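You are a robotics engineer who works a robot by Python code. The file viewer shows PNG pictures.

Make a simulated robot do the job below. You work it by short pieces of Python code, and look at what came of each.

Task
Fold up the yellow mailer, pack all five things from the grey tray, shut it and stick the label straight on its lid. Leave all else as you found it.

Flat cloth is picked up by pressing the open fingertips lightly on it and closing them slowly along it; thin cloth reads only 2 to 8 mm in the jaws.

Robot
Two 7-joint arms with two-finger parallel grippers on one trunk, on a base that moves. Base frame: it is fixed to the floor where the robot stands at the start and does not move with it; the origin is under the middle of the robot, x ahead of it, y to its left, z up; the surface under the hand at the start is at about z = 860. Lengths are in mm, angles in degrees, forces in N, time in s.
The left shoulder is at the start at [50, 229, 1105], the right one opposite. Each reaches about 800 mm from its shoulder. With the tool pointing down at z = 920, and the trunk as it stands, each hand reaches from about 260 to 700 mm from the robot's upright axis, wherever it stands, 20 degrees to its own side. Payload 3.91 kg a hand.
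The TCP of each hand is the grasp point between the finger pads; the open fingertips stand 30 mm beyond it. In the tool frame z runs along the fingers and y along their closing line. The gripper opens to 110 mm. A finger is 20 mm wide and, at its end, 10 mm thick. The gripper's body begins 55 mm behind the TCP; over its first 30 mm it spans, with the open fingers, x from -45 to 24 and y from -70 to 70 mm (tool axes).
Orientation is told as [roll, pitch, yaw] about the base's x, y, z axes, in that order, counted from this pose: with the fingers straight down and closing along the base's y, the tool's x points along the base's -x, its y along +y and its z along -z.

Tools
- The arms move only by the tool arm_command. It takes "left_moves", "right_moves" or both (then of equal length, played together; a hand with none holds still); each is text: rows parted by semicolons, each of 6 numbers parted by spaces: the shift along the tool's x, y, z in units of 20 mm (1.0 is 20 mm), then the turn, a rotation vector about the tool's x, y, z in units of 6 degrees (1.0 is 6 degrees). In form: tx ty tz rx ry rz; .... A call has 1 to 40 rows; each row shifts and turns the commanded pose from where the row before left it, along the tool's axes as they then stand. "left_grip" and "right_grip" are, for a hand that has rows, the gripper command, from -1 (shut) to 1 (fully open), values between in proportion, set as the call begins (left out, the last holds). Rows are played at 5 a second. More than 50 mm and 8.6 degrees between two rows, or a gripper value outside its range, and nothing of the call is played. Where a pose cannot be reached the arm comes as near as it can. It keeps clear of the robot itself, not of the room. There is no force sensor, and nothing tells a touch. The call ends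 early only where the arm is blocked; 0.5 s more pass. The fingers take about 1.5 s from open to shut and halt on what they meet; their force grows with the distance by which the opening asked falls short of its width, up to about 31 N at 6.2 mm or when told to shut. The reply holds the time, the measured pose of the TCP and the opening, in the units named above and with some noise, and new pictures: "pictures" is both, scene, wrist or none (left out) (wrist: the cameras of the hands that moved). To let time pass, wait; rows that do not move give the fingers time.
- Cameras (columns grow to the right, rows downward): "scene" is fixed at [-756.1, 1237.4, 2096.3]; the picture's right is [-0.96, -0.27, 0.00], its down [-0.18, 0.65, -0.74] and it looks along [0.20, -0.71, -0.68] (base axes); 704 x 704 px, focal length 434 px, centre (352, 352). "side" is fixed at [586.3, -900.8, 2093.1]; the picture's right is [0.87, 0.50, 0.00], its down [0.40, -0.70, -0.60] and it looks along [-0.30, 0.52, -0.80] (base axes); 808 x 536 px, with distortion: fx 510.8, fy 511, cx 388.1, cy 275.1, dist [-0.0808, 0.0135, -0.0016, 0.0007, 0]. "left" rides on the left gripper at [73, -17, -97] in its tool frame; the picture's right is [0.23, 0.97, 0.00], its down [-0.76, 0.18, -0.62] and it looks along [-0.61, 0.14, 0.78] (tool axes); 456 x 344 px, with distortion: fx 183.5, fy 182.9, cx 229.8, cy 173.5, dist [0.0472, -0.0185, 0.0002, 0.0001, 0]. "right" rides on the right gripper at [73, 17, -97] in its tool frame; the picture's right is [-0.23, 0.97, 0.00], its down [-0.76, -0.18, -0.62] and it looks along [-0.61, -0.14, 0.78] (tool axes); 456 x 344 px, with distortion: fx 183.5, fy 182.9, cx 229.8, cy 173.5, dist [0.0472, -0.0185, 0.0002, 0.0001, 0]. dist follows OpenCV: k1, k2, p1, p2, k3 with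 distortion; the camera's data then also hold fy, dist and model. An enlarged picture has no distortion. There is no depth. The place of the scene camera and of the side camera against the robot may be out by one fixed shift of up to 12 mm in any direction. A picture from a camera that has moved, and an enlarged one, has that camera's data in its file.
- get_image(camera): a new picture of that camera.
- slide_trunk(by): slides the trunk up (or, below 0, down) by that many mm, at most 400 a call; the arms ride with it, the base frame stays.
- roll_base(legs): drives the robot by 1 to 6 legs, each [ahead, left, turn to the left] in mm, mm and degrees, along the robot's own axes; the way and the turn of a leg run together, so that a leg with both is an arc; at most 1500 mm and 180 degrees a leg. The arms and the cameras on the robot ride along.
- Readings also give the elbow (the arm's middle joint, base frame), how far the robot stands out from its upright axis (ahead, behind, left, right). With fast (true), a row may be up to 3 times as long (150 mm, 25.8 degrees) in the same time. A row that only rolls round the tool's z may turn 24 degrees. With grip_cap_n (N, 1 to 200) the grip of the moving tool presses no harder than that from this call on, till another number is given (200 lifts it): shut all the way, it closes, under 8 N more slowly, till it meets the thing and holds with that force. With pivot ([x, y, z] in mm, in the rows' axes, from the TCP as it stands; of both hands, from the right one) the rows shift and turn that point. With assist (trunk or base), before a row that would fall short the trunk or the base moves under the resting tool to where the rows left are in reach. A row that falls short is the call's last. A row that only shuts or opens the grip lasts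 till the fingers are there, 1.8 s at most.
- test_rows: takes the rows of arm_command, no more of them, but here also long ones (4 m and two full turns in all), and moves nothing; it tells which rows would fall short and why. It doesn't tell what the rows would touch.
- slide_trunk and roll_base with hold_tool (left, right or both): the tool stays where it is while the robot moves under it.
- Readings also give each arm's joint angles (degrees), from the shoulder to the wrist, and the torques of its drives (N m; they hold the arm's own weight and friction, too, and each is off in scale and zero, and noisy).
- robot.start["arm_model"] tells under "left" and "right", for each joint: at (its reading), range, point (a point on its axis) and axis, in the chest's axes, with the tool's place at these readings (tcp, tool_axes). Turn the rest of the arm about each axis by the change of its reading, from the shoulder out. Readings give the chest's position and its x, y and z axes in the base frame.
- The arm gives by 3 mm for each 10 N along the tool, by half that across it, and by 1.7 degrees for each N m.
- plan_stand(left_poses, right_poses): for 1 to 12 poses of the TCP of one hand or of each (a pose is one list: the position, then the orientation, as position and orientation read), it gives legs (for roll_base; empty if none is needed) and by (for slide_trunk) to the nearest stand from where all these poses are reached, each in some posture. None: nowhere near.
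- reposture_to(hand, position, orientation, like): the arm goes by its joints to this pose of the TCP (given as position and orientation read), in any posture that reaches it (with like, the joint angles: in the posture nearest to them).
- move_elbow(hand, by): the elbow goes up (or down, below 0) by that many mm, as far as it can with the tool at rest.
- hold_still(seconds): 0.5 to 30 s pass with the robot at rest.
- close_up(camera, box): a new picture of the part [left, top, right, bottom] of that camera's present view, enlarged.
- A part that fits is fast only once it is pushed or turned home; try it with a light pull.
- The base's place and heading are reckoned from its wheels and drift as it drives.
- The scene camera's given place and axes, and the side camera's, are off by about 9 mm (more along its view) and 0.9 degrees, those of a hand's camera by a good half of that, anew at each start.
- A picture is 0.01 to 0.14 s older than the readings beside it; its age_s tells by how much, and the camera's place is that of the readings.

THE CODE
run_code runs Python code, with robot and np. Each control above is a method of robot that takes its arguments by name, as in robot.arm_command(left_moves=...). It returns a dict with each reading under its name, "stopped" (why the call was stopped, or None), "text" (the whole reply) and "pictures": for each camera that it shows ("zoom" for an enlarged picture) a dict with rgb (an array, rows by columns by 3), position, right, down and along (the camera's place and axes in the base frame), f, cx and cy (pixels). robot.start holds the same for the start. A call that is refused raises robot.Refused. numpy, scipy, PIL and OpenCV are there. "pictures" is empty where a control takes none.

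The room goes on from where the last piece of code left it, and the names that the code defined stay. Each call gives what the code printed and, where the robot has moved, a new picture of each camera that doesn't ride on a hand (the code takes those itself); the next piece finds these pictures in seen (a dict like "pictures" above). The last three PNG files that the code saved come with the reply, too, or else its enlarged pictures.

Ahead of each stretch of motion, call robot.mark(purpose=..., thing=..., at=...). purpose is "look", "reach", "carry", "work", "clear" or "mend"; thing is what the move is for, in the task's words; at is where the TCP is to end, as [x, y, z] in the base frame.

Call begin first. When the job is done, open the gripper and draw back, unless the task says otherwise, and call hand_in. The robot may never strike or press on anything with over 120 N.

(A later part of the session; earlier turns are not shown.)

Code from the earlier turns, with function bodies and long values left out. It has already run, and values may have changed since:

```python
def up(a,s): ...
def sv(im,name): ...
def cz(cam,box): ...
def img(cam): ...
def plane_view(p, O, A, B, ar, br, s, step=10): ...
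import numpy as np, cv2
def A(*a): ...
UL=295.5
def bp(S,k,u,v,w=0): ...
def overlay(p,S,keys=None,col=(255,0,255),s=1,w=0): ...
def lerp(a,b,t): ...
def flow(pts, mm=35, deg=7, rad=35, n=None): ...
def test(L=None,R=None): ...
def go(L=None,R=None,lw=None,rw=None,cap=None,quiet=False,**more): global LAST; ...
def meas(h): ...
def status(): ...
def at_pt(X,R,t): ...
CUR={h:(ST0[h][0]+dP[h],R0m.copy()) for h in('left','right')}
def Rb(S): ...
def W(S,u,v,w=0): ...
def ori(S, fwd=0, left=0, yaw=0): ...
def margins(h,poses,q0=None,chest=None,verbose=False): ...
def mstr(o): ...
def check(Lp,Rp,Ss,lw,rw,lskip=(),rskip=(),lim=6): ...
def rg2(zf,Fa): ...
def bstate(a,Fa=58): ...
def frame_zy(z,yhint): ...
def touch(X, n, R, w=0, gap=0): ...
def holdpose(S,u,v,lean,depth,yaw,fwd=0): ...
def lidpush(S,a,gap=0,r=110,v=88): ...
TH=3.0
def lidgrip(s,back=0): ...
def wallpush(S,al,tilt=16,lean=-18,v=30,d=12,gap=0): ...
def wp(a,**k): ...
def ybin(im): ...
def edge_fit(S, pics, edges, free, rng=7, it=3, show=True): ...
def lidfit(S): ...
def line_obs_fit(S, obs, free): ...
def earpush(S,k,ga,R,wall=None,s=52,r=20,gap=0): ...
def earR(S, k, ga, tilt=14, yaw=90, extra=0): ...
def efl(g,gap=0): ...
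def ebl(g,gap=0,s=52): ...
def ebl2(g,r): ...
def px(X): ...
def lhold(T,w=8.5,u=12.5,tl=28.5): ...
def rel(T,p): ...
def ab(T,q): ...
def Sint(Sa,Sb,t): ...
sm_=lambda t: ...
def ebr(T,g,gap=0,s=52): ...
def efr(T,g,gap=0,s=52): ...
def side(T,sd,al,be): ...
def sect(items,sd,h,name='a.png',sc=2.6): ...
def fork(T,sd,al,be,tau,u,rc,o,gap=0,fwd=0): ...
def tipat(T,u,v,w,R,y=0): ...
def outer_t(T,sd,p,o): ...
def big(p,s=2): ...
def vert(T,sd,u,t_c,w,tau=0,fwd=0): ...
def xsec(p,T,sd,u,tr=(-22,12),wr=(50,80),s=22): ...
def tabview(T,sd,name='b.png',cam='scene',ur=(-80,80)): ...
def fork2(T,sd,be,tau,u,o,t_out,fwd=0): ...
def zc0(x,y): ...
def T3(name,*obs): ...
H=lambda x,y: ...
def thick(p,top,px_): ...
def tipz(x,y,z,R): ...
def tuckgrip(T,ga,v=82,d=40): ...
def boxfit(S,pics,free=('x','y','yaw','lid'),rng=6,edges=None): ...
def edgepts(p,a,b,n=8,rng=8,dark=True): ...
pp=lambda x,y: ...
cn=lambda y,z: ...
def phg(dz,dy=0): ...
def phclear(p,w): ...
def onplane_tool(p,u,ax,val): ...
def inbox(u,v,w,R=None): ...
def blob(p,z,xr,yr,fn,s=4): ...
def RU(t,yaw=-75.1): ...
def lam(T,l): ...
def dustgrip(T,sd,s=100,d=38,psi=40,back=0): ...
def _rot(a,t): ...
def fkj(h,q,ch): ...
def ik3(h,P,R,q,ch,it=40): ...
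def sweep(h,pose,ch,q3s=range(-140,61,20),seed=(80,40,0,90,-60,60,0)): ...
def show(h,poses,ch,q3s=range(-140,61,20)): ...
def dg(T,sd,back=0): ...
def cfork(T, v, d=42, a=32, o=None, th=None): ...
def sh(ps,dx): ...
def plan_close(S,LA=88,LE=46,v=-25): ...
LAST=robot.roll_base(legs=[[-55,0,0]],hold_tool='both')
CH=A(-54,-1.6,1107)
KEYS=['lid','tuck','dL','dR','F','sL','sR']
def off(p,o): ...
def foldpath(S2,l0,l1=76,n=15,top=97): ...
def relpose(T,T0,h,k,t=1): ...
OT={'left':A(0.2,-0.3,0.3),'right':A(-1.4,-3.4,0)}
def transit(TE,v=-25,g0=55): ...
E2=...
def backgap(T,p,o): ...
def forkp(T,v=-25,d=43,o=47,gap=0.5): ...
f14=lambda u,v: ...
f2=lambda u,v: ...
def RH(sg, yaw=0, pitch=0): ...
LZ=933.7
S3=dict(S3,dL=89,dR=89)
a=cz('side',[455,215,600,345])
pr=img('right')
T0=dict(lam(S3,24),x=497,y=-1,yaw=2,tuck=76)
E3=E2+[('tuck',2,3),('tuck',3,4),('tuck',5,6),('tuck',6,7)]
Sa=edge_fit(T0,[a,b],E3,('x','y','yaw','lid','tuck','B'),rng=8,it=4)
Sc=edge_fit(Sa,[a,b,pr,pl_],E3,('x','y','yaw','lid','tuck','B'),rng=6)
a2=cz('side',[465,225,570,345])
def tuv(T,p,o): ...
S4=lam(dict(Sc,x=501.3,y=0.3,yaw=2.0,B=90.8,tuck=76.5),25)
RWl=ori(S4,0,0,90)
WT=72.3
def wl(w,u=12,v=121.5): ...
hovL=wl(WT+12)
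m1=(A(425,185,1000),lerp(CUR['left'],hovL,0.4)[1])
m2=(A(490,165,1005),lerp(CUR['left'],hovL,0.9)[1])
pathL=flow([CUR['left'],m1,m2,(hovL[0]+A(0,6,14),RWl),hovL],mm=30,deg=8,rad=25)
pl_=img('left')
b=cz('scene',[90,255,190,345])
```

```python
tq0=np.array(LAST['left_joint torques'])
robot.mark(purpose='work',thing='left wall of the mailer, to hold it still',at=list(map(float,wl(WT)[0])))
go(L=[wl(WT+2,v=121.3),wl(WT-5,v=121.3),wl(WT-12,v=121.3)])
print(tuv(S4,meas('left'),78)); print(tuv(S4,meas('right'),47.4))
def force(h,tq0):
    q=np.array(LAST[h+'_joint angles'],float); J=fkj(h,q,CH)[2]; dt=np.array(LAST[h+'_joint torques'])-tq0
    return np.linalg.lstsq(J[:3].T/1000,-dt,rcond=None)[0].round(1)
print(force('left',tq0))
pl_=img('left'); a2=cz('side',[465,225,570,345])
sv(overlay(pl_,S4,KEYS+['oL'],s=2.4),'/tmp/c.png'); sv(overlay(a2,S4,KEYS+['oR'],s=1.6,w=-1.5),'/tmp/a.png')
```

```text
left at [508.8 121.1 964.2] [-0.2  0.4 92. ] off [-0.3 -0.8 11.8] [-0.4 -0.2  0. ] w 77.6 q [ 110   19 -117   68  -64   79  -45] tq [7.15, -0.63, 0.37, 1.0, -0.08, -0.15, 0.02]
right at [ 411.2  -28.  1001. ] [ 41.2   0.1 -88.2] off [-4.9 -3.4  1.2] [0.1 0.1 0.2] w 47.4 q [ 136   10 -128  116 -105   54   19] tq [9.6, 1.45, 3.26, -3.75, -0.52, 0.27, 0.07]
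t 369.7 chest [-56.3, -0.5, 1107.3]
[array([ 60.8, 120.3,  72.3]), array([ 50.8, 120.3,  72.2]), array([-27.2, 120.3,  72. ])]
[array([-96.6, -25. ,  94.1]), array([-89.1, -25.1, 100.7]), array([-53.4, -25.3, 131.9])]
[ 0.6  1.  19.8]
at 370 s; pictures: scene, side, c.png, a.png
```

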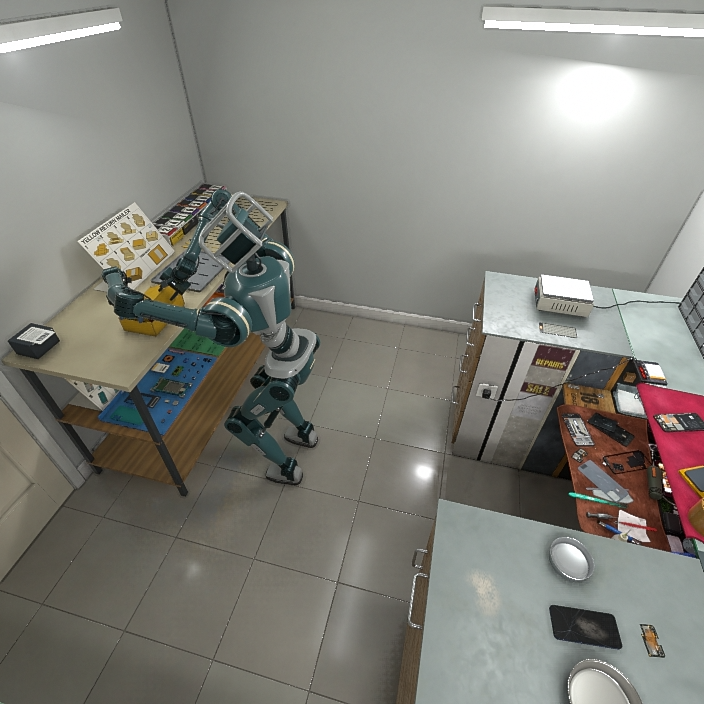

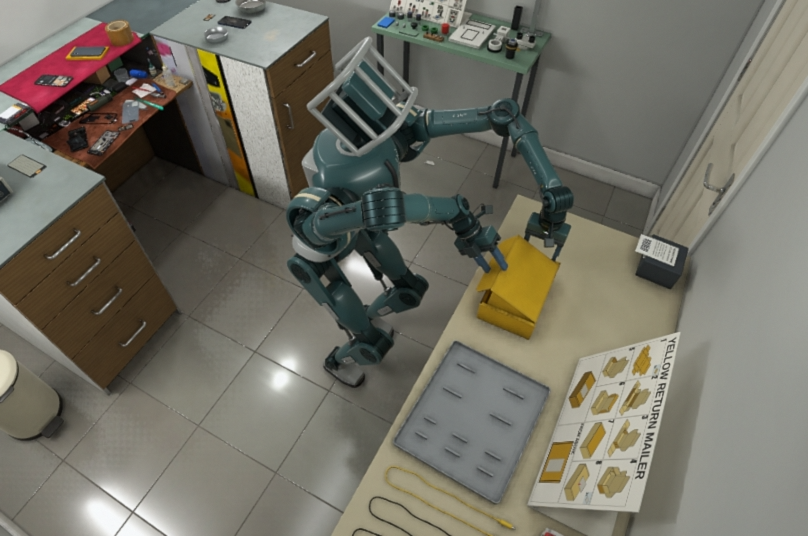

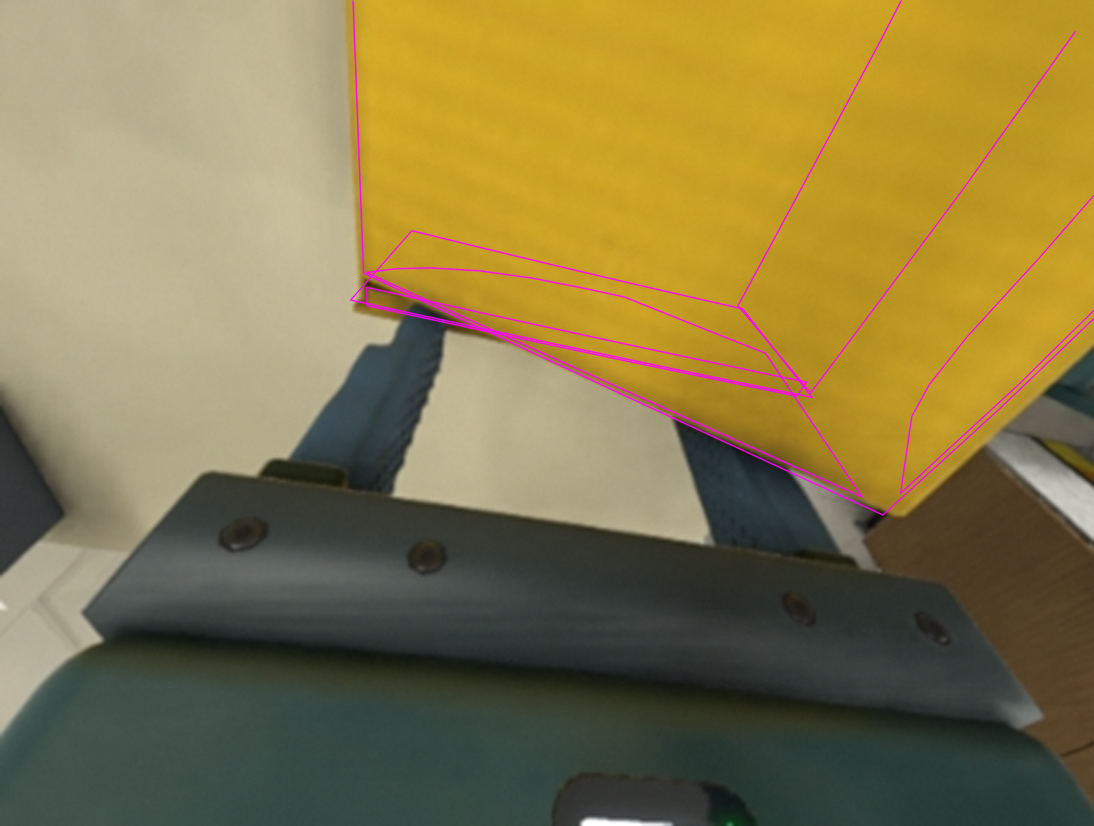

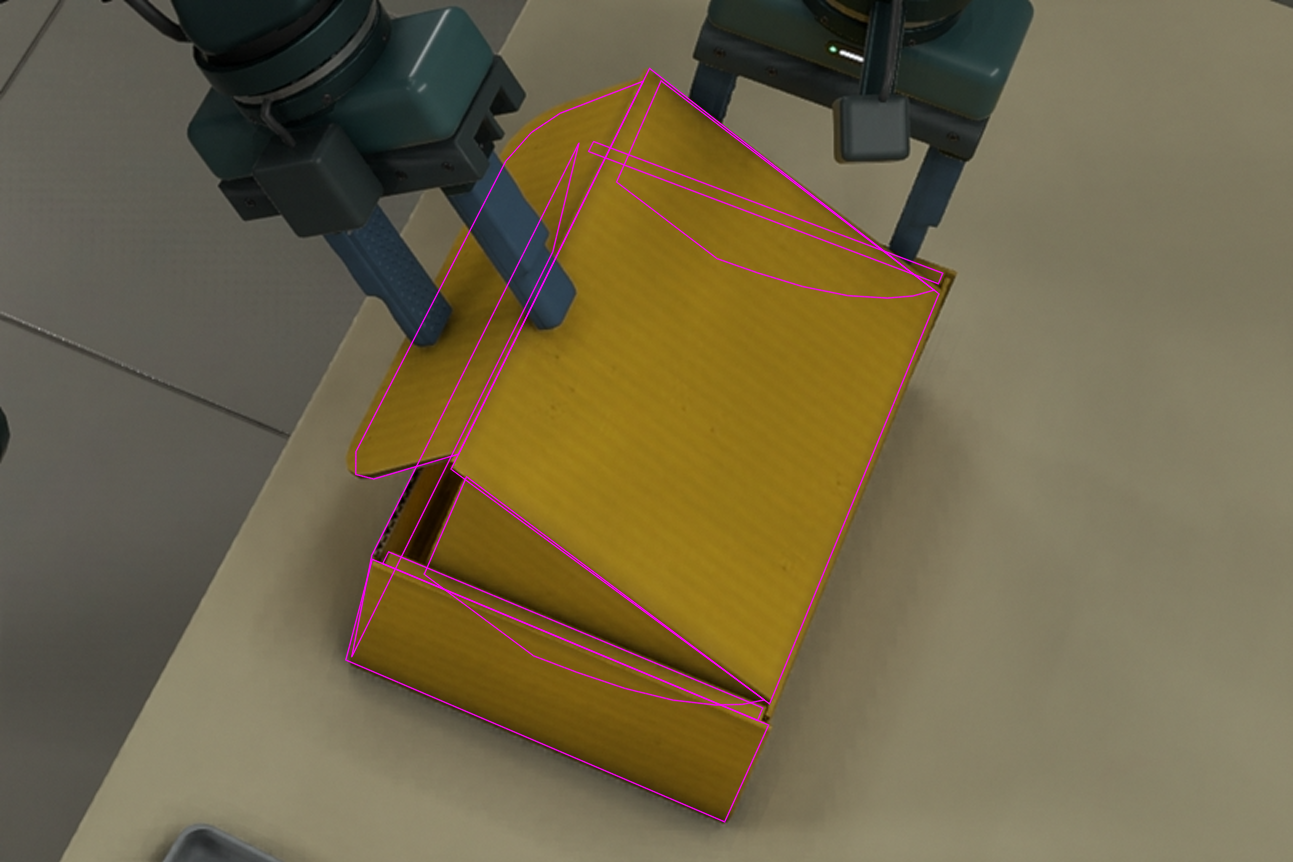

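```python
OT['right']=A(-4.9,-3.4,1.2)
Tq=[dict(lam(S4,l),tuck=g) for l,g in ((26,78),(27.2,83),(28,88),(28.5,93))]
ths=(44.5,47.5,50,50.5)
P3=[off(cfork(T,-25,d=43,o=47,th=t)[0],OT['right']) for T,t in zip(Tq,ths)]
print([round(backgap(T,(p[0]+OT['right'],p[1]),47)[0],1) for T,p in zip(Tq,P3)])
robot.mark(purpose='work',thing='tuck flap of the mailer',at=list(map(float,P3[-1][0])))
go(R=P3)
a2=cz('side',[465,225,570,345]); pr=img('right'); pl_=img('left'); b=cz('scene',[90,255,200,345])
Sa=edge_fit(Tq[-1],[a2,b,pr],E3,('x','yaw','lid','tuck','B'),rng=6); print(180-Sa['B']-Sa['lid'],((bp(Sa,'tuck',UL+65,0,-3)-W(Sa,0,0))@Rb(Sa)).round(1))
sv(overlay(a2,Tq[-1],KEYS+['oR'],s=1.6,w=-1.5),'/tmp/a.png'); sv(up(cz('side',[470,275,530,325])['rgb'],1.5),'/tmp/b.png')
sv(overlay(pr,Tq[-1],KEYS,s=2.4),'/tmp/c.png')
```

```text
[np.float64(1.1), np.float64(1.3), np.float64(1.6), np.float64(1.6)]
left at [508.8 121.1 964.1] [-0.1  0.5 92.2] off [-0.3 -0.8 11.7] [-0.5 -0.1  0.2] w 77.6 q [ 110   19 -117   68  -64   79  -45] tq [8.03, -0.52, 0.1, 1.54, -0.25, 0.02, 0.06]
right at [ 418.5  -27.9 1001.4] [ 50.2   0.  -87.6] off [-5.1 -3.7  1.1] [-0.   0.3  0.4] w 47.3 q [ 136    8 -130  120 -119   56   31] tq [10.06, 2.05, 2.4, -4.91, -0.56, 0.86, -0.06]
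t 371.0 chest [-57.2, 0.3, 1107.1]
{'x': 502.6, 'yaw': 2.0, 'lid': 62.2, 'tuck': 90.5, 'B': 90.7} n 123 rms 1.16
27.05378133872543 [-87.6   0.   79.6]
at 371 s; pictures: scene, side, a.png, b.png, c.png
```

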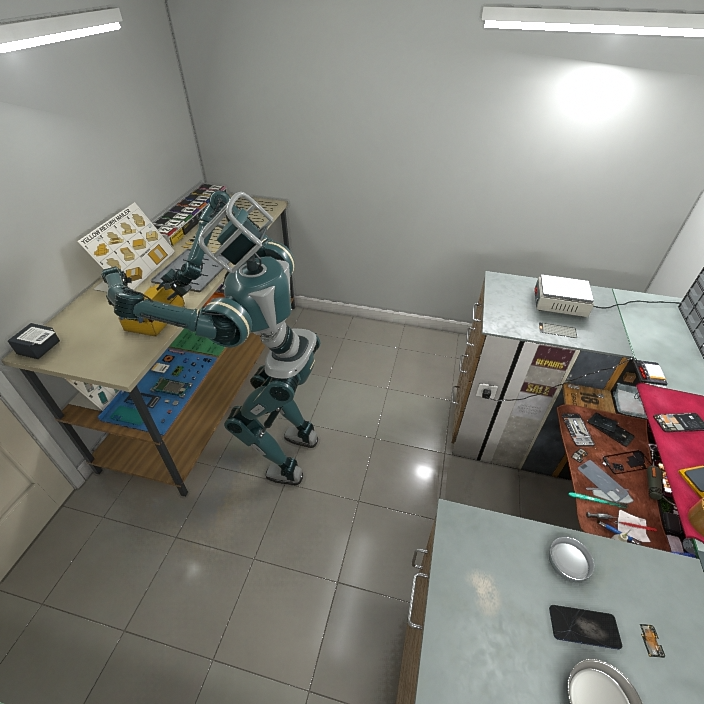

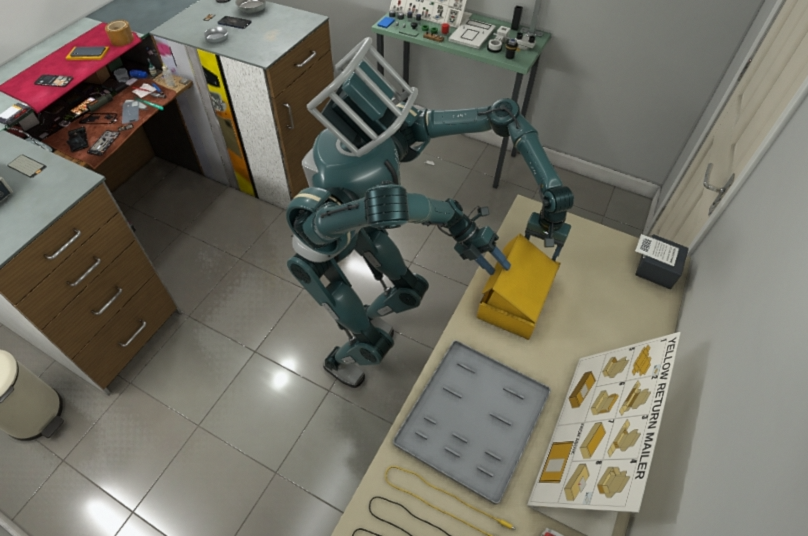

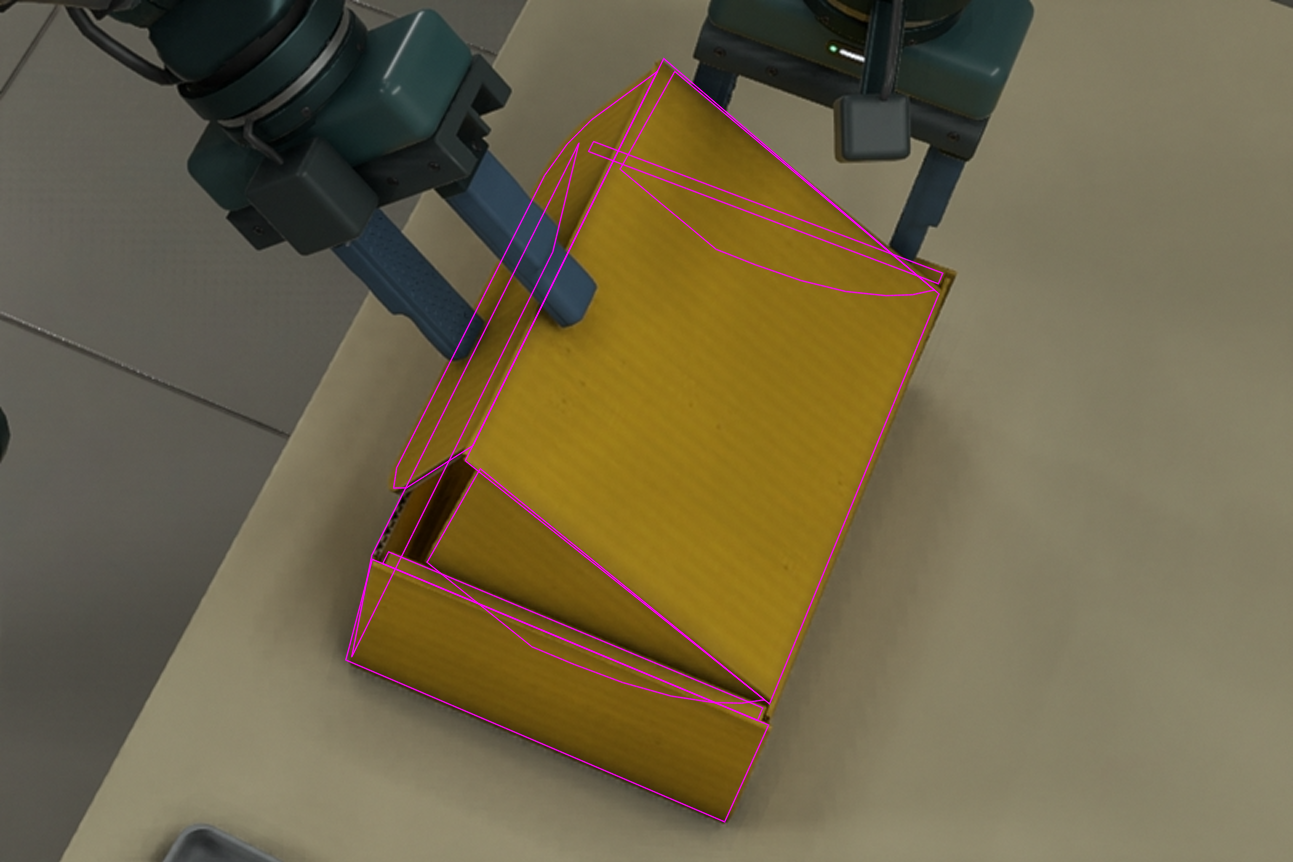

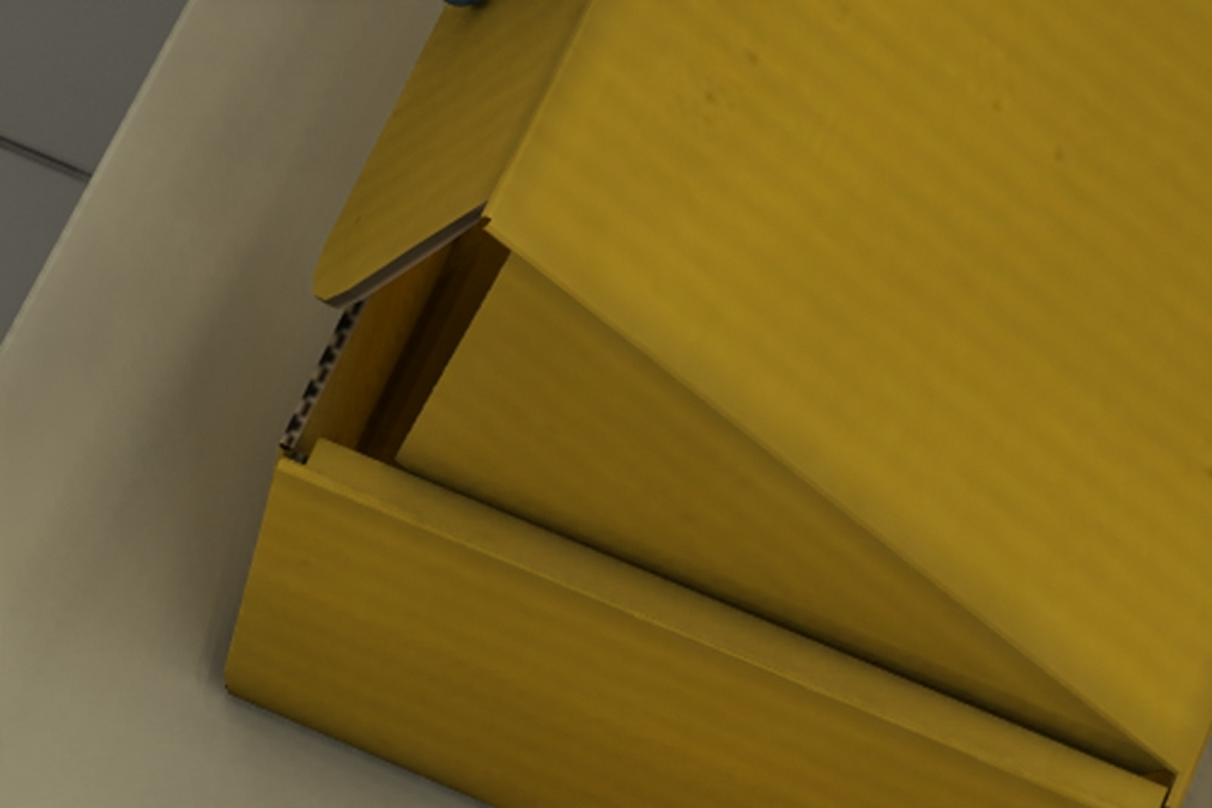

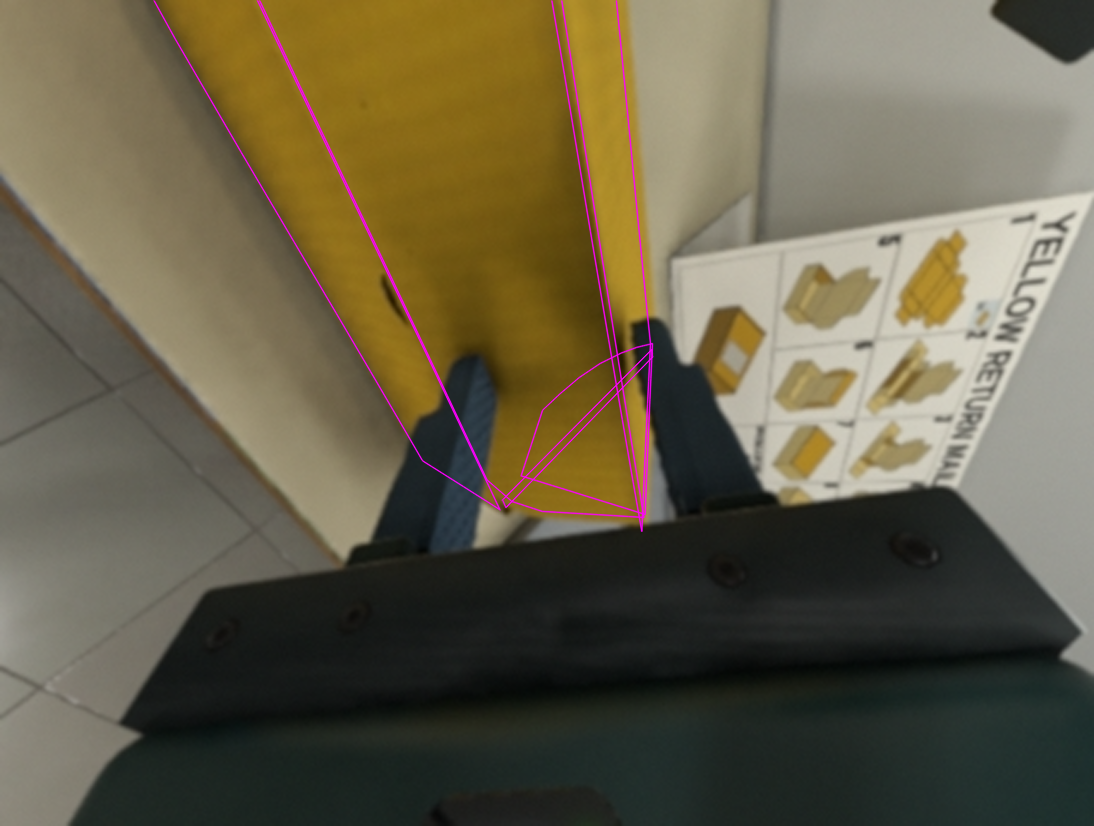

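```python
Tq=[dict(lam(S4,l),tuck=g) for l,g in ((28.9,98),(29,103),(28.5,108))]
P4=[off(forkp(T,gap=1.5)[0],OT['right']) for T in Tq]
go(R=P4)
a2=cz('side',[465,225,570,345]); pr=img('right'); pl_=img('left'); b=cz('scene',[90,255,200,345])
sv(overlay(a2,Tq[-1],KEYS+['oR'],s=1.6,w=-1.5),'/tmp/a.png'); sv(up(cz('side',[470,275,530,325])['rgb'],1.5),'/tmp/b.png')
sv(up(cz('right',[60,0,330,230])['rgb'],2.4),'/tmp/c.png')
print(tuv(S4,meas('right'),47.4))
```

```text
left at [508.8 121.1 964.1] [-0.1  0.4 92.2] off [-0.3 -0.8 11.7] [-0.4 -0.1  0.2] w 77.6 q [ 110   19 -117   68  -64   79  -45] tq [7.81, -1.33, 0.54, 1.13, -0.09, 0.14, -0.02]
right at [434.9 -27.1 999.4] [ 41.8   0.  -87.5] off [-4.7 -3.5  2.1] [-0.   0.4  0.5] w 47.5 q [ 132   11 -128  112 -106   54   15] tq [10.17, 2.34, 3.12, -5.02, -0.91, 0.29, 0.01]
t 372.1 chest [-57.2, -0.9, 1107.4]
[array([-72.4, -25.1,  92.5]), array([-65. , -25. ,  99.1]), array([-29.7, -24.7, 130.7])]
at 372 s; pictures: scene, side, a.png, b.png, c.png
```

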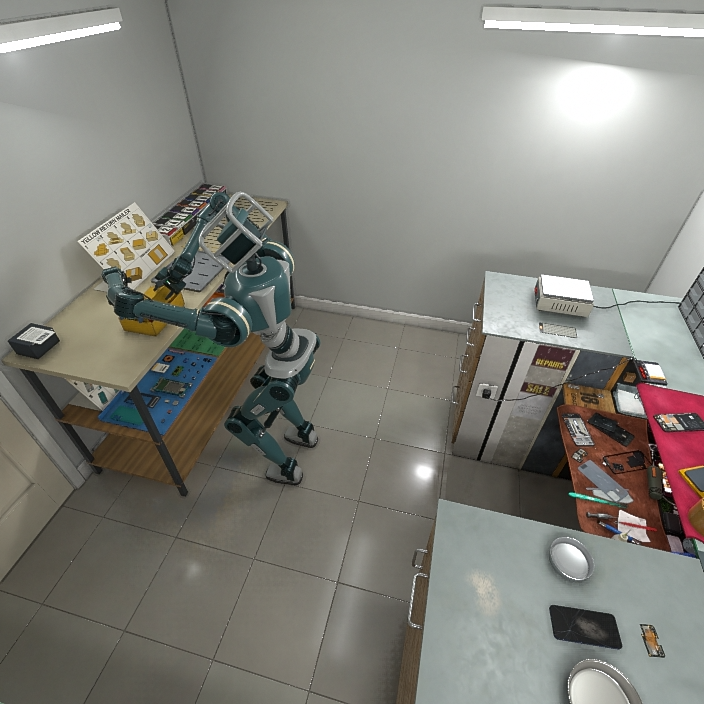

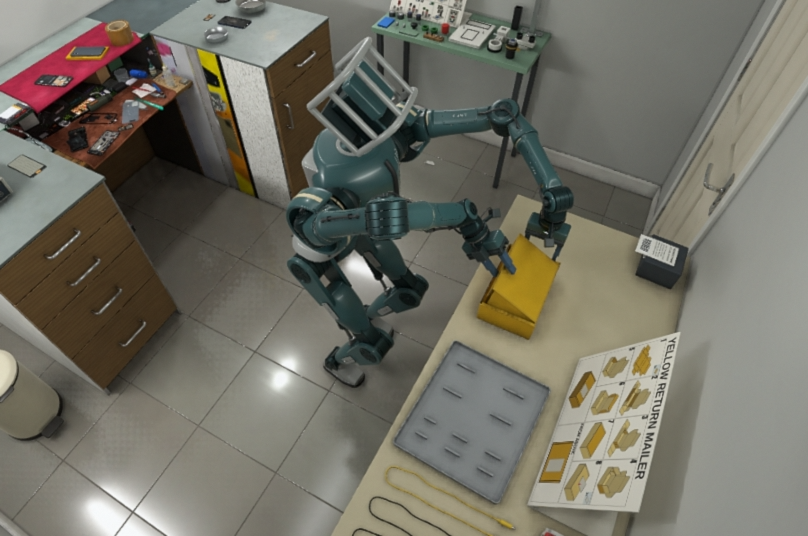

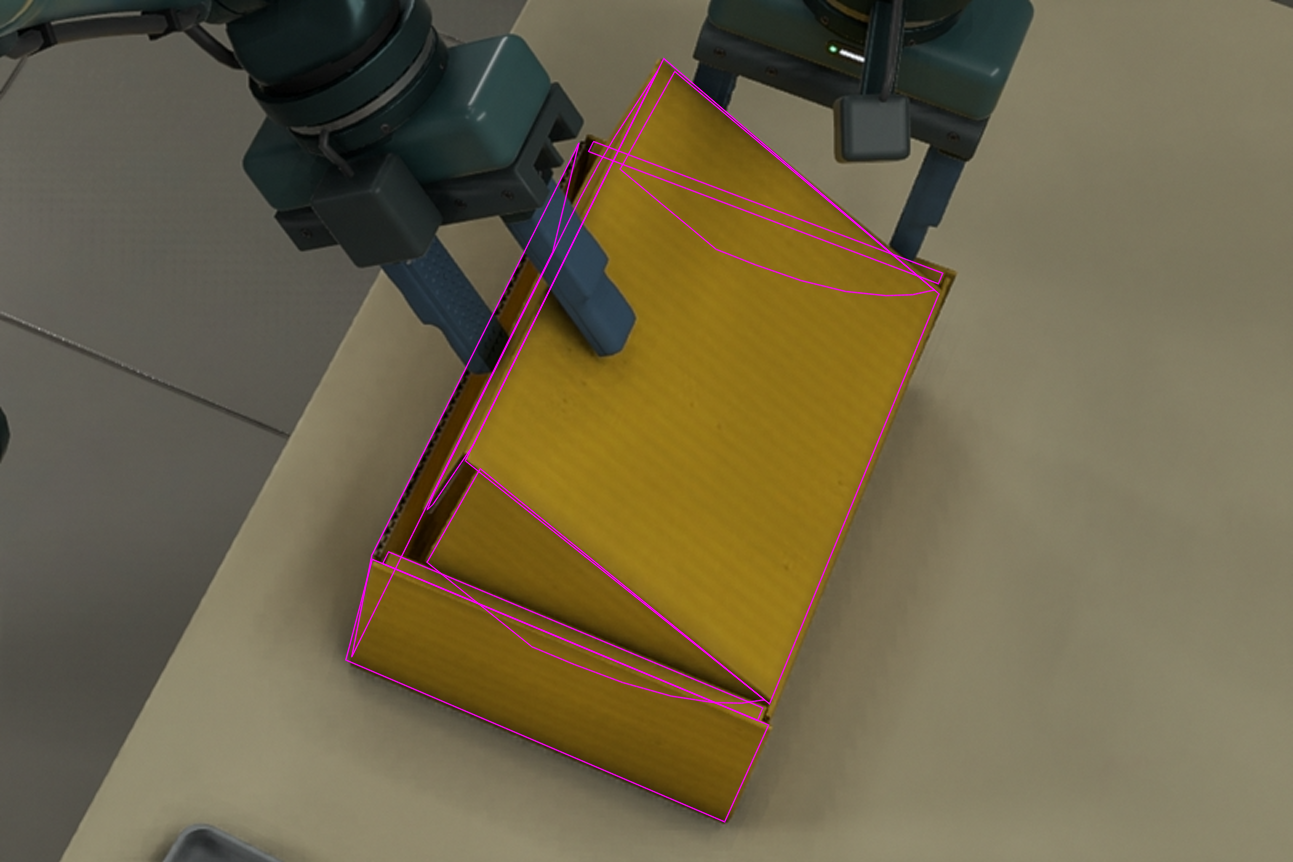

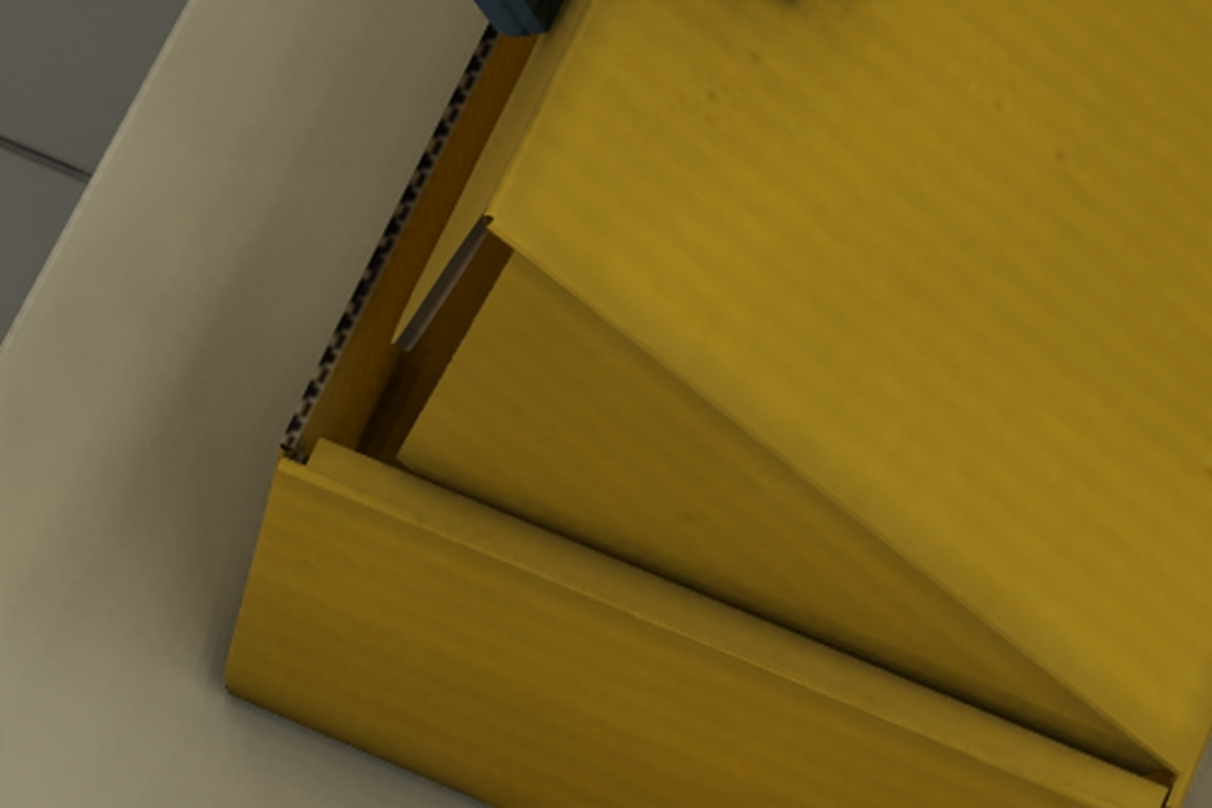

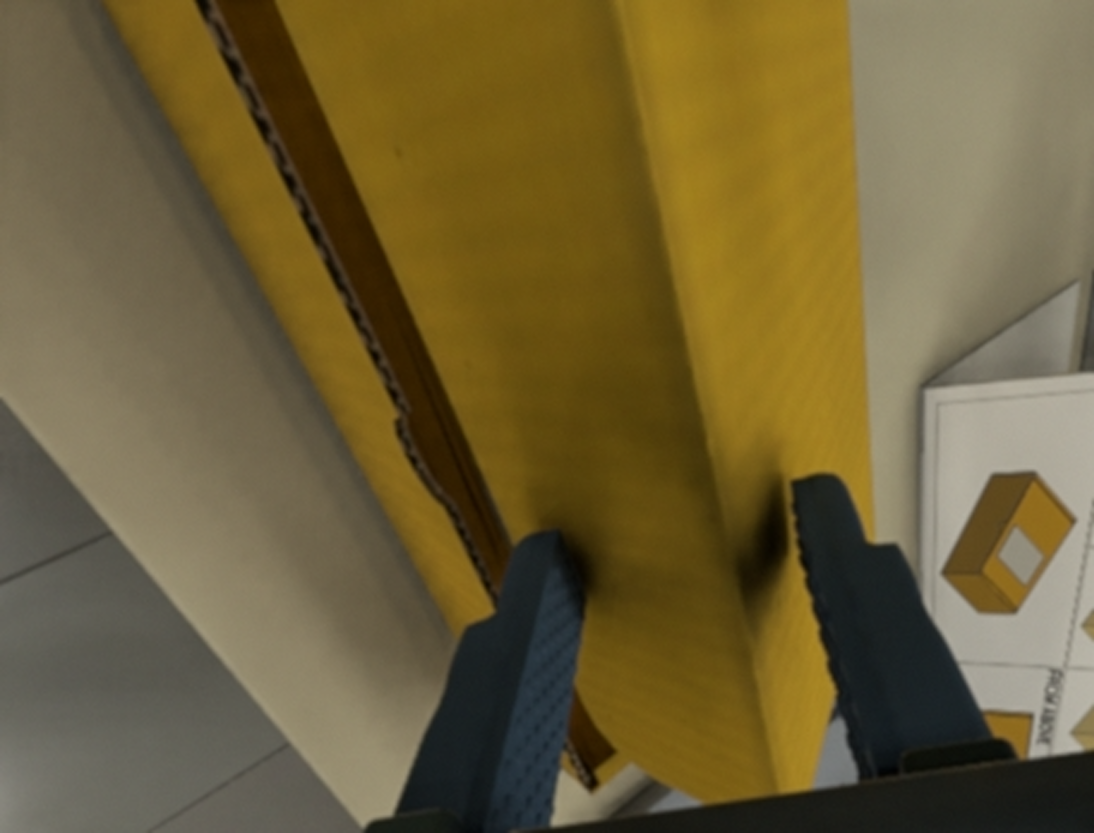

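```python
OT['right']=A(-4.7,-3.5,2.0)
Tq=[dict(lam(S4,l),tuck=g) for l,g in ((26,107),(23.5,106),(21,105))]
P5=[forkp(T,gap=0)[0] for T in Tq]; th0,a0=forkp(Tq[-1],gap=0)[1:]; print(th0,a0)
def backtip(l,th,a_=a0,v=-25,o=47):
    T=lam(S4,l); R=ori(S4,th,0,-90); return (bp(T,'lid',UL-a_,v,-TH)-R@A(0,o/2,30),R)
seq=[(20.5,th0-8),(19.5,th0-16),(17.5,th0-24),(14.5,th0-32),(10.5,th0-40),(6.5,th0-47),(3,1),(0,0),(-2,0)]
P6=[backtip(l,max(t,0)) for l,t in seq]
Tall=Tq+[dict(lam(S4,l),tuck=90+max(l,0)*0.35) for l,t in seq]
check([wl(WT)],P5+P6,Tall,78,47,lskip=('oL','sL','iL','eBL','eFL','lid','dL'),rskip=('lid',),lim=5)
PP=[off(p,OT['right']) for p in P5+P6]; test(R=PP)
robot.mark(purpose='work',thing='lid of the mailer',at=list(map(float,P6[-1][0])))
go(R=PP[:5],quiet=True)
sv(up(cz('side',[470,275,530,325])['rgb'],1.5),'/tmp/b.png')
sv(up(cz('right',[60,0,330,230])['rgb'],2.4),'/tmp/c.png')
print(tuv(S4,meas('right'),47.4)); status()
```

```text
46.50223340233437 27.66475889499577
0 [('r', [('f-', 'tuck', -0.0)], [])]
1 [('r', [('f-', 'tuck', -0.0)], [])]
2 [('r', [('f-', 'F', 3.4), ('f-', 'tuck', -0.0)], [])]
3 [('r', [('f-', 'tuck', -0.1)], [])]
7 [('hands', 21)]
8 [('hands', 16)]
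9 [('hands', 17)]
10 [('hands', 16)]
11 [('hands', 16)]
every row is in reach
[array([-84.9, -27.4,  81.6]), array([-76.3, -27.3,  86.7]), array([-35.7, -27.2, 111. ])]
left at [508.8 121.1 964.1] [-0.1  0.4 92.2] off [-0.3 -0.8 11.7] [-0.4 -0.1  0.2] w 77.6 q [ 110   19 -117   68  -64   79  -45] tq [7.98, -0.84, 0.25, 1.38, -0.24, -0.16, 0.02]
right at [430.9 -29.5 986.7] [ 30.9   0.  -87.8] off [-2.1 -5.7  1.4] [ 0.  -0.4  0.2] w 46.9 q [ 130   12 -127  107  -91   53    1] tq [10.45, 0.52, 3.88, -2.35, -0.03, -0.06, 0.09]
t 373.9 chest [-56.8, -0.9, 1107.7]
at 374 s; pictures: scene, side, b.png, c.png
```

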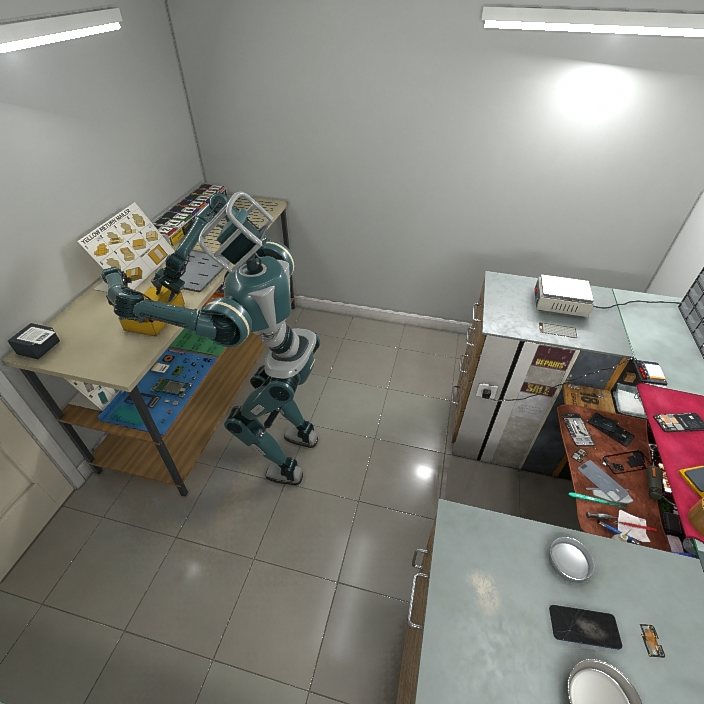

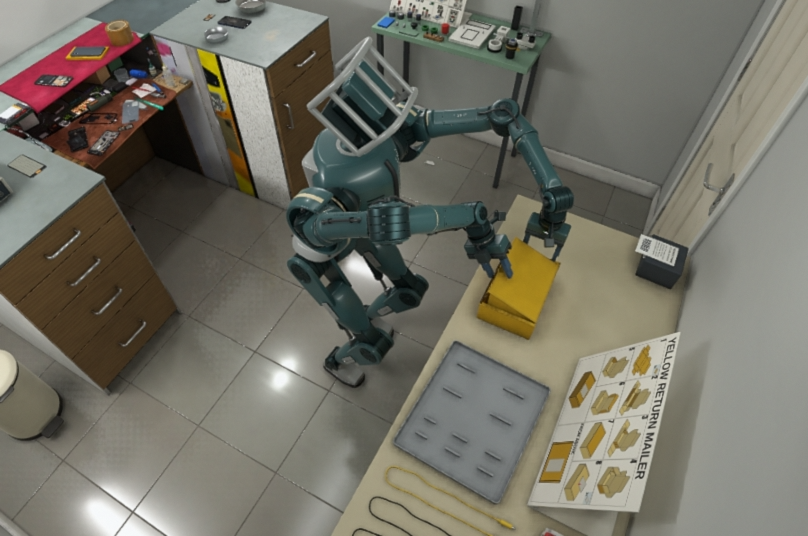

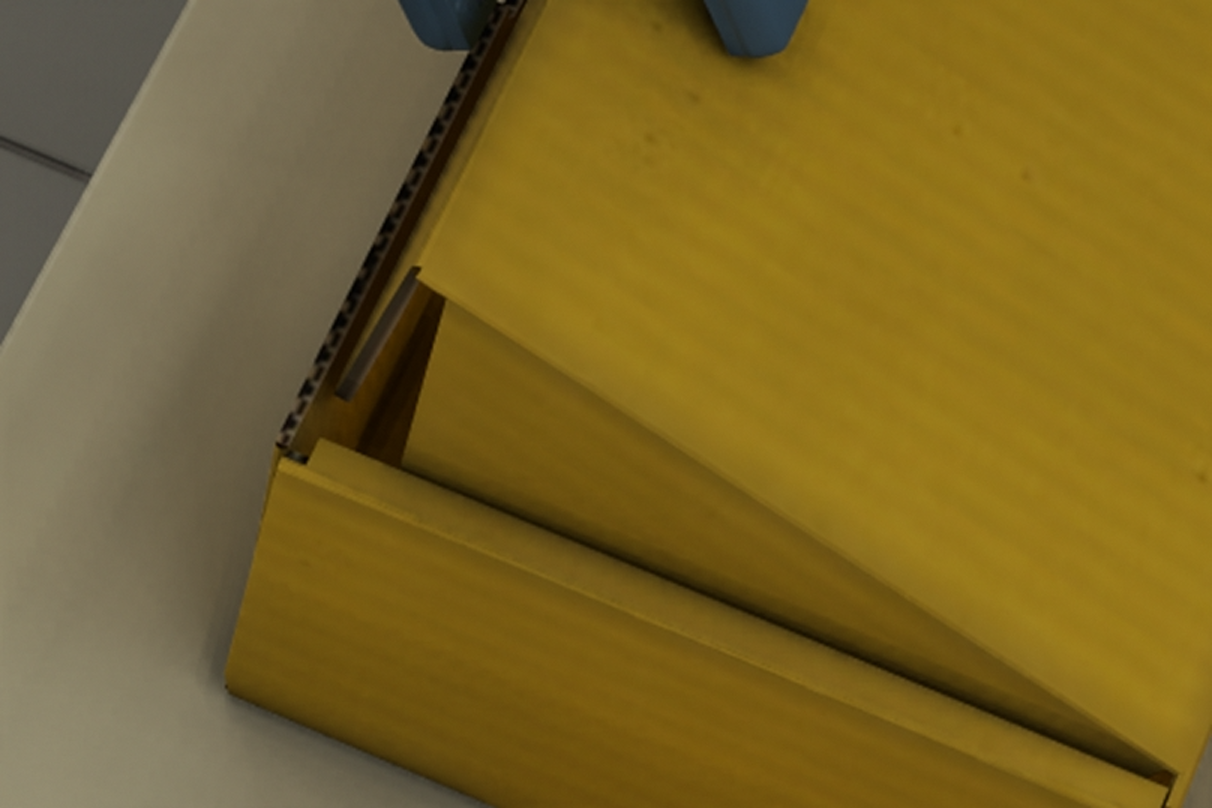

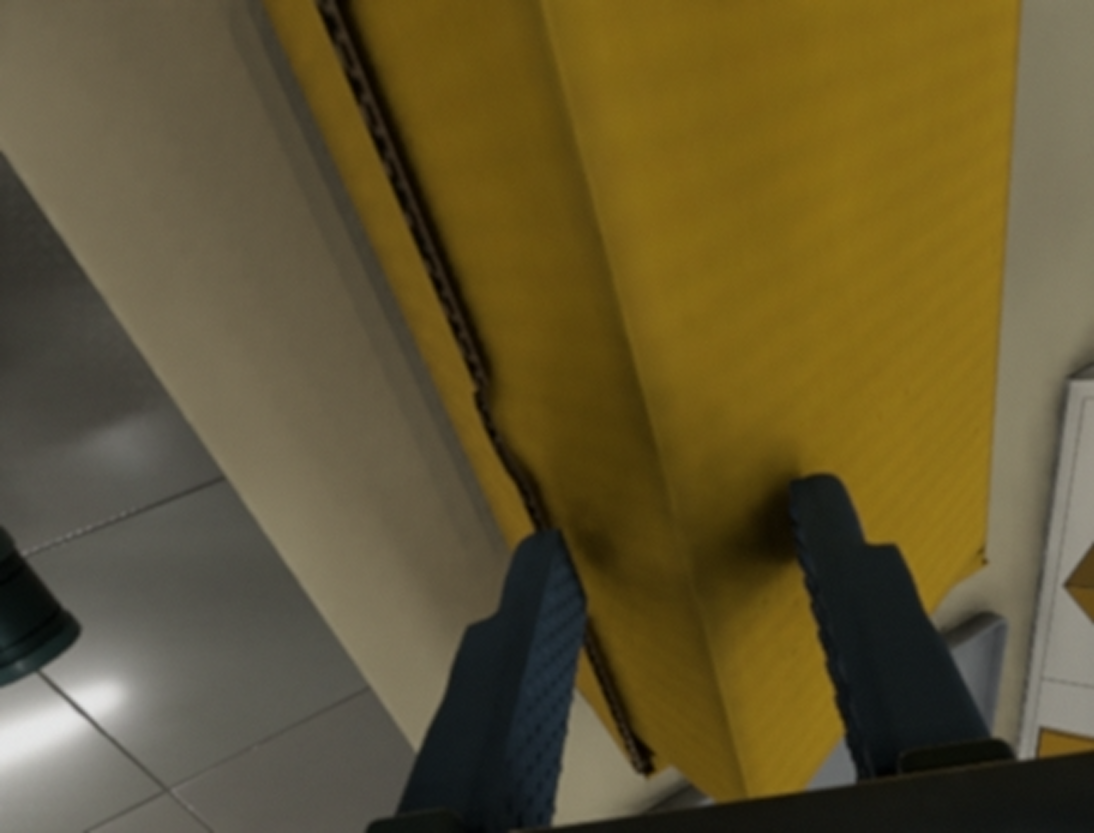

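```python
OT['right']=A(-2,-5,1.3)
seq=[(17.5,24),(14,19),(10,15),(6,13),(2.5,12),(0,12),(-2,12)]
P6=[backtip(l,t) for l,t in seq]; PP=[off(p,OT['right']) for p in P6]
Tall=[dict(lam(S4,l),tuck=90+max(l,0)*0.35) for l,t in seq]
qnow=np.array(LAST['left_joint angles'],float)
Rk=RH(1,0); pick=at_pt(A(772,313,LZ),Rk,(0,0,30)); pre=(pick[0]-Rk[:,2]*48,Rk)
qp,e,el=ik3('left',*pre,A(70,30,-80,50,-60,-25,45),CH)
JP=[]
for t in np.linspace(0,1,9):
    p,r,_,Ps=fkj('left',qnow+(qp-qnow)*t,CH); JP.append((p,r)); print(round(t,2),p.round(),r[:,2].round(2),r[:,0].round(2))
Pq=[A(509,121,990),A(520,150,1000),A(540,175,1000),A(565,198,995),A(595,222,987),A(625,248,975),A(655,275,962),A(680,298,947),pre[0]]
way=[CUR['left'],(Pq[0],CUR['left'][1])]+[(Pq[i],JP[i][1]) for i in range(1,8)]+[pre]
pathL=flow(way,mm=35,deg=8,rad=20); print(len(pathL))
check(pathL,PP,Tall,30,47,rskip=('lid',),lim=8)
print(mstr(margins('left',pathL[::2]+[pick],chest=CH)))
test(pathL+[pick],PP)
```

```text
0.0 [511. 120. 963.] [ 0.   -0.01 -1.  ] [ 0.04 -1.    0.01]
0.12 [534.  86. 945.] [ 0.09 -0.27 -0.96] [ 0.25 -0.93  0.29]
0.25 [561.  63. 940.] [ 0.2  -0.49 -0.85] [ 0.45 -0.72  0.53]
0.38 [592.  56. 943.] [ 0.35 -0.64 -0.69] [ 0.61 -0.4   0.68]
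0.5 [626.  70. 950.] [ 0.52 -0.69 -0.51] [ 0.69 -0.01  0.72]
0.62 [658. 105. 955.] [ 0.69 -0.64 -0.33] [0.66 0.38 0.65]
0.75 [683. 160. 954.] [ 0.85 -0.49 -0.18] [0.52 0.71 0.48]
0.88 [697. 231. 947.] [ 0.96 -0.27 -0.07] [0.28 0.93 0.25]
1.0 [694. 313. 934.] [ 1.  0. -0.] [-0.  1.  0.]
24
0 [('l', [('f+', 'lid', 4.1), ('f+', 'dL', 3.3)], []), ('r', [('f-', 'tuck', 6.8)], [])]
0/j3:31 0/j3:33 0/j3:36 0/j3:38 0/j3:40 0/j3:43 0/j3:47 0/j3:51 0/j3:59 0/j4:65 0/j4:63 0/j2:57 0/j4:36 | [ 55.  16. -23.  39. -37.  -1. -25.]
every row is in reach
at 374 s; pictures: scene, side
```

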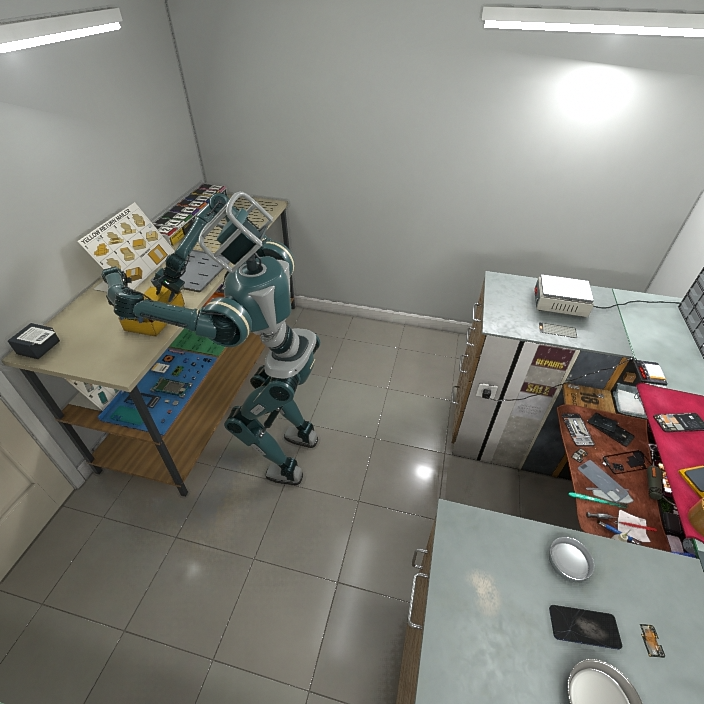

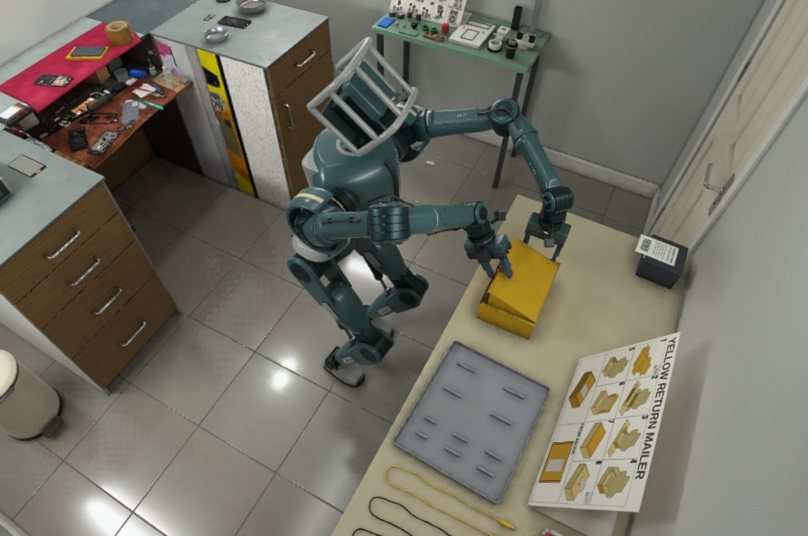

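```python
check([wl(WT)],P6,Tall,78,47,lskip=('oL','sL','iL','eBL','eFL','lid','dL'),rskip=('lid',),lim=5)
tqr=np.array(LAST['right_joint torques'])
robot.mark(purpose='work',thing='lid of the mailer',at=list(map(float,P6[-1][0])))
go(R=PP)
print(tuv(S4,meas('right'),47.4))
sv(up(cz('side',[465,235,570,345])['rgb'],1.6),'/tmp/a.png')
sv(up(cz('side',[470,285,540,345])['rgb'],1.5),'/tmp/b.png')
sv(np.hstack([up(img('left')['rgb'],1.7),up(img('right')['rgb'],1.7)]),'/tmp/c.png')
```

```text
2 [('hands', 24)]
3 [('hands', 23)]
4 [('hands', 22)]
5 [('hands', 22)]
6 [('hands', 22)]
left at [508.8 121.  964.1] [-0.1  0.3 92.2] off [-0.3 -0.9 11.7] [-0.3 -0.1  0.2] w 77.6 q [ 110   19 -117   68  -64   79  -45] tq [8.09, -1.16, 0.63, 1.17, -0.05, -0.12, -0.04]
right at [427.  -27.7 954.9] [ 12.1  -0.1 -87.9] off [-2.2 -5.4  2.9] [-0.1 -0.1  0.1] w 46.7 q [ 120   12 -122   95  -72   61  -19] tq [10.16, -0.7, 4.01, -1.76, 0.2, -0.63, 0.02]
t 375.5 chest [-57.0, -1.1, 1107.7]
[array([-101.9,  -25.5,   56.4]), array([-92.1, -25.5,  58.5]), array([-45.8, -25.4,  68.4])]
at 376 s; pictures: scene, side, a.png, b.png, c.png
```

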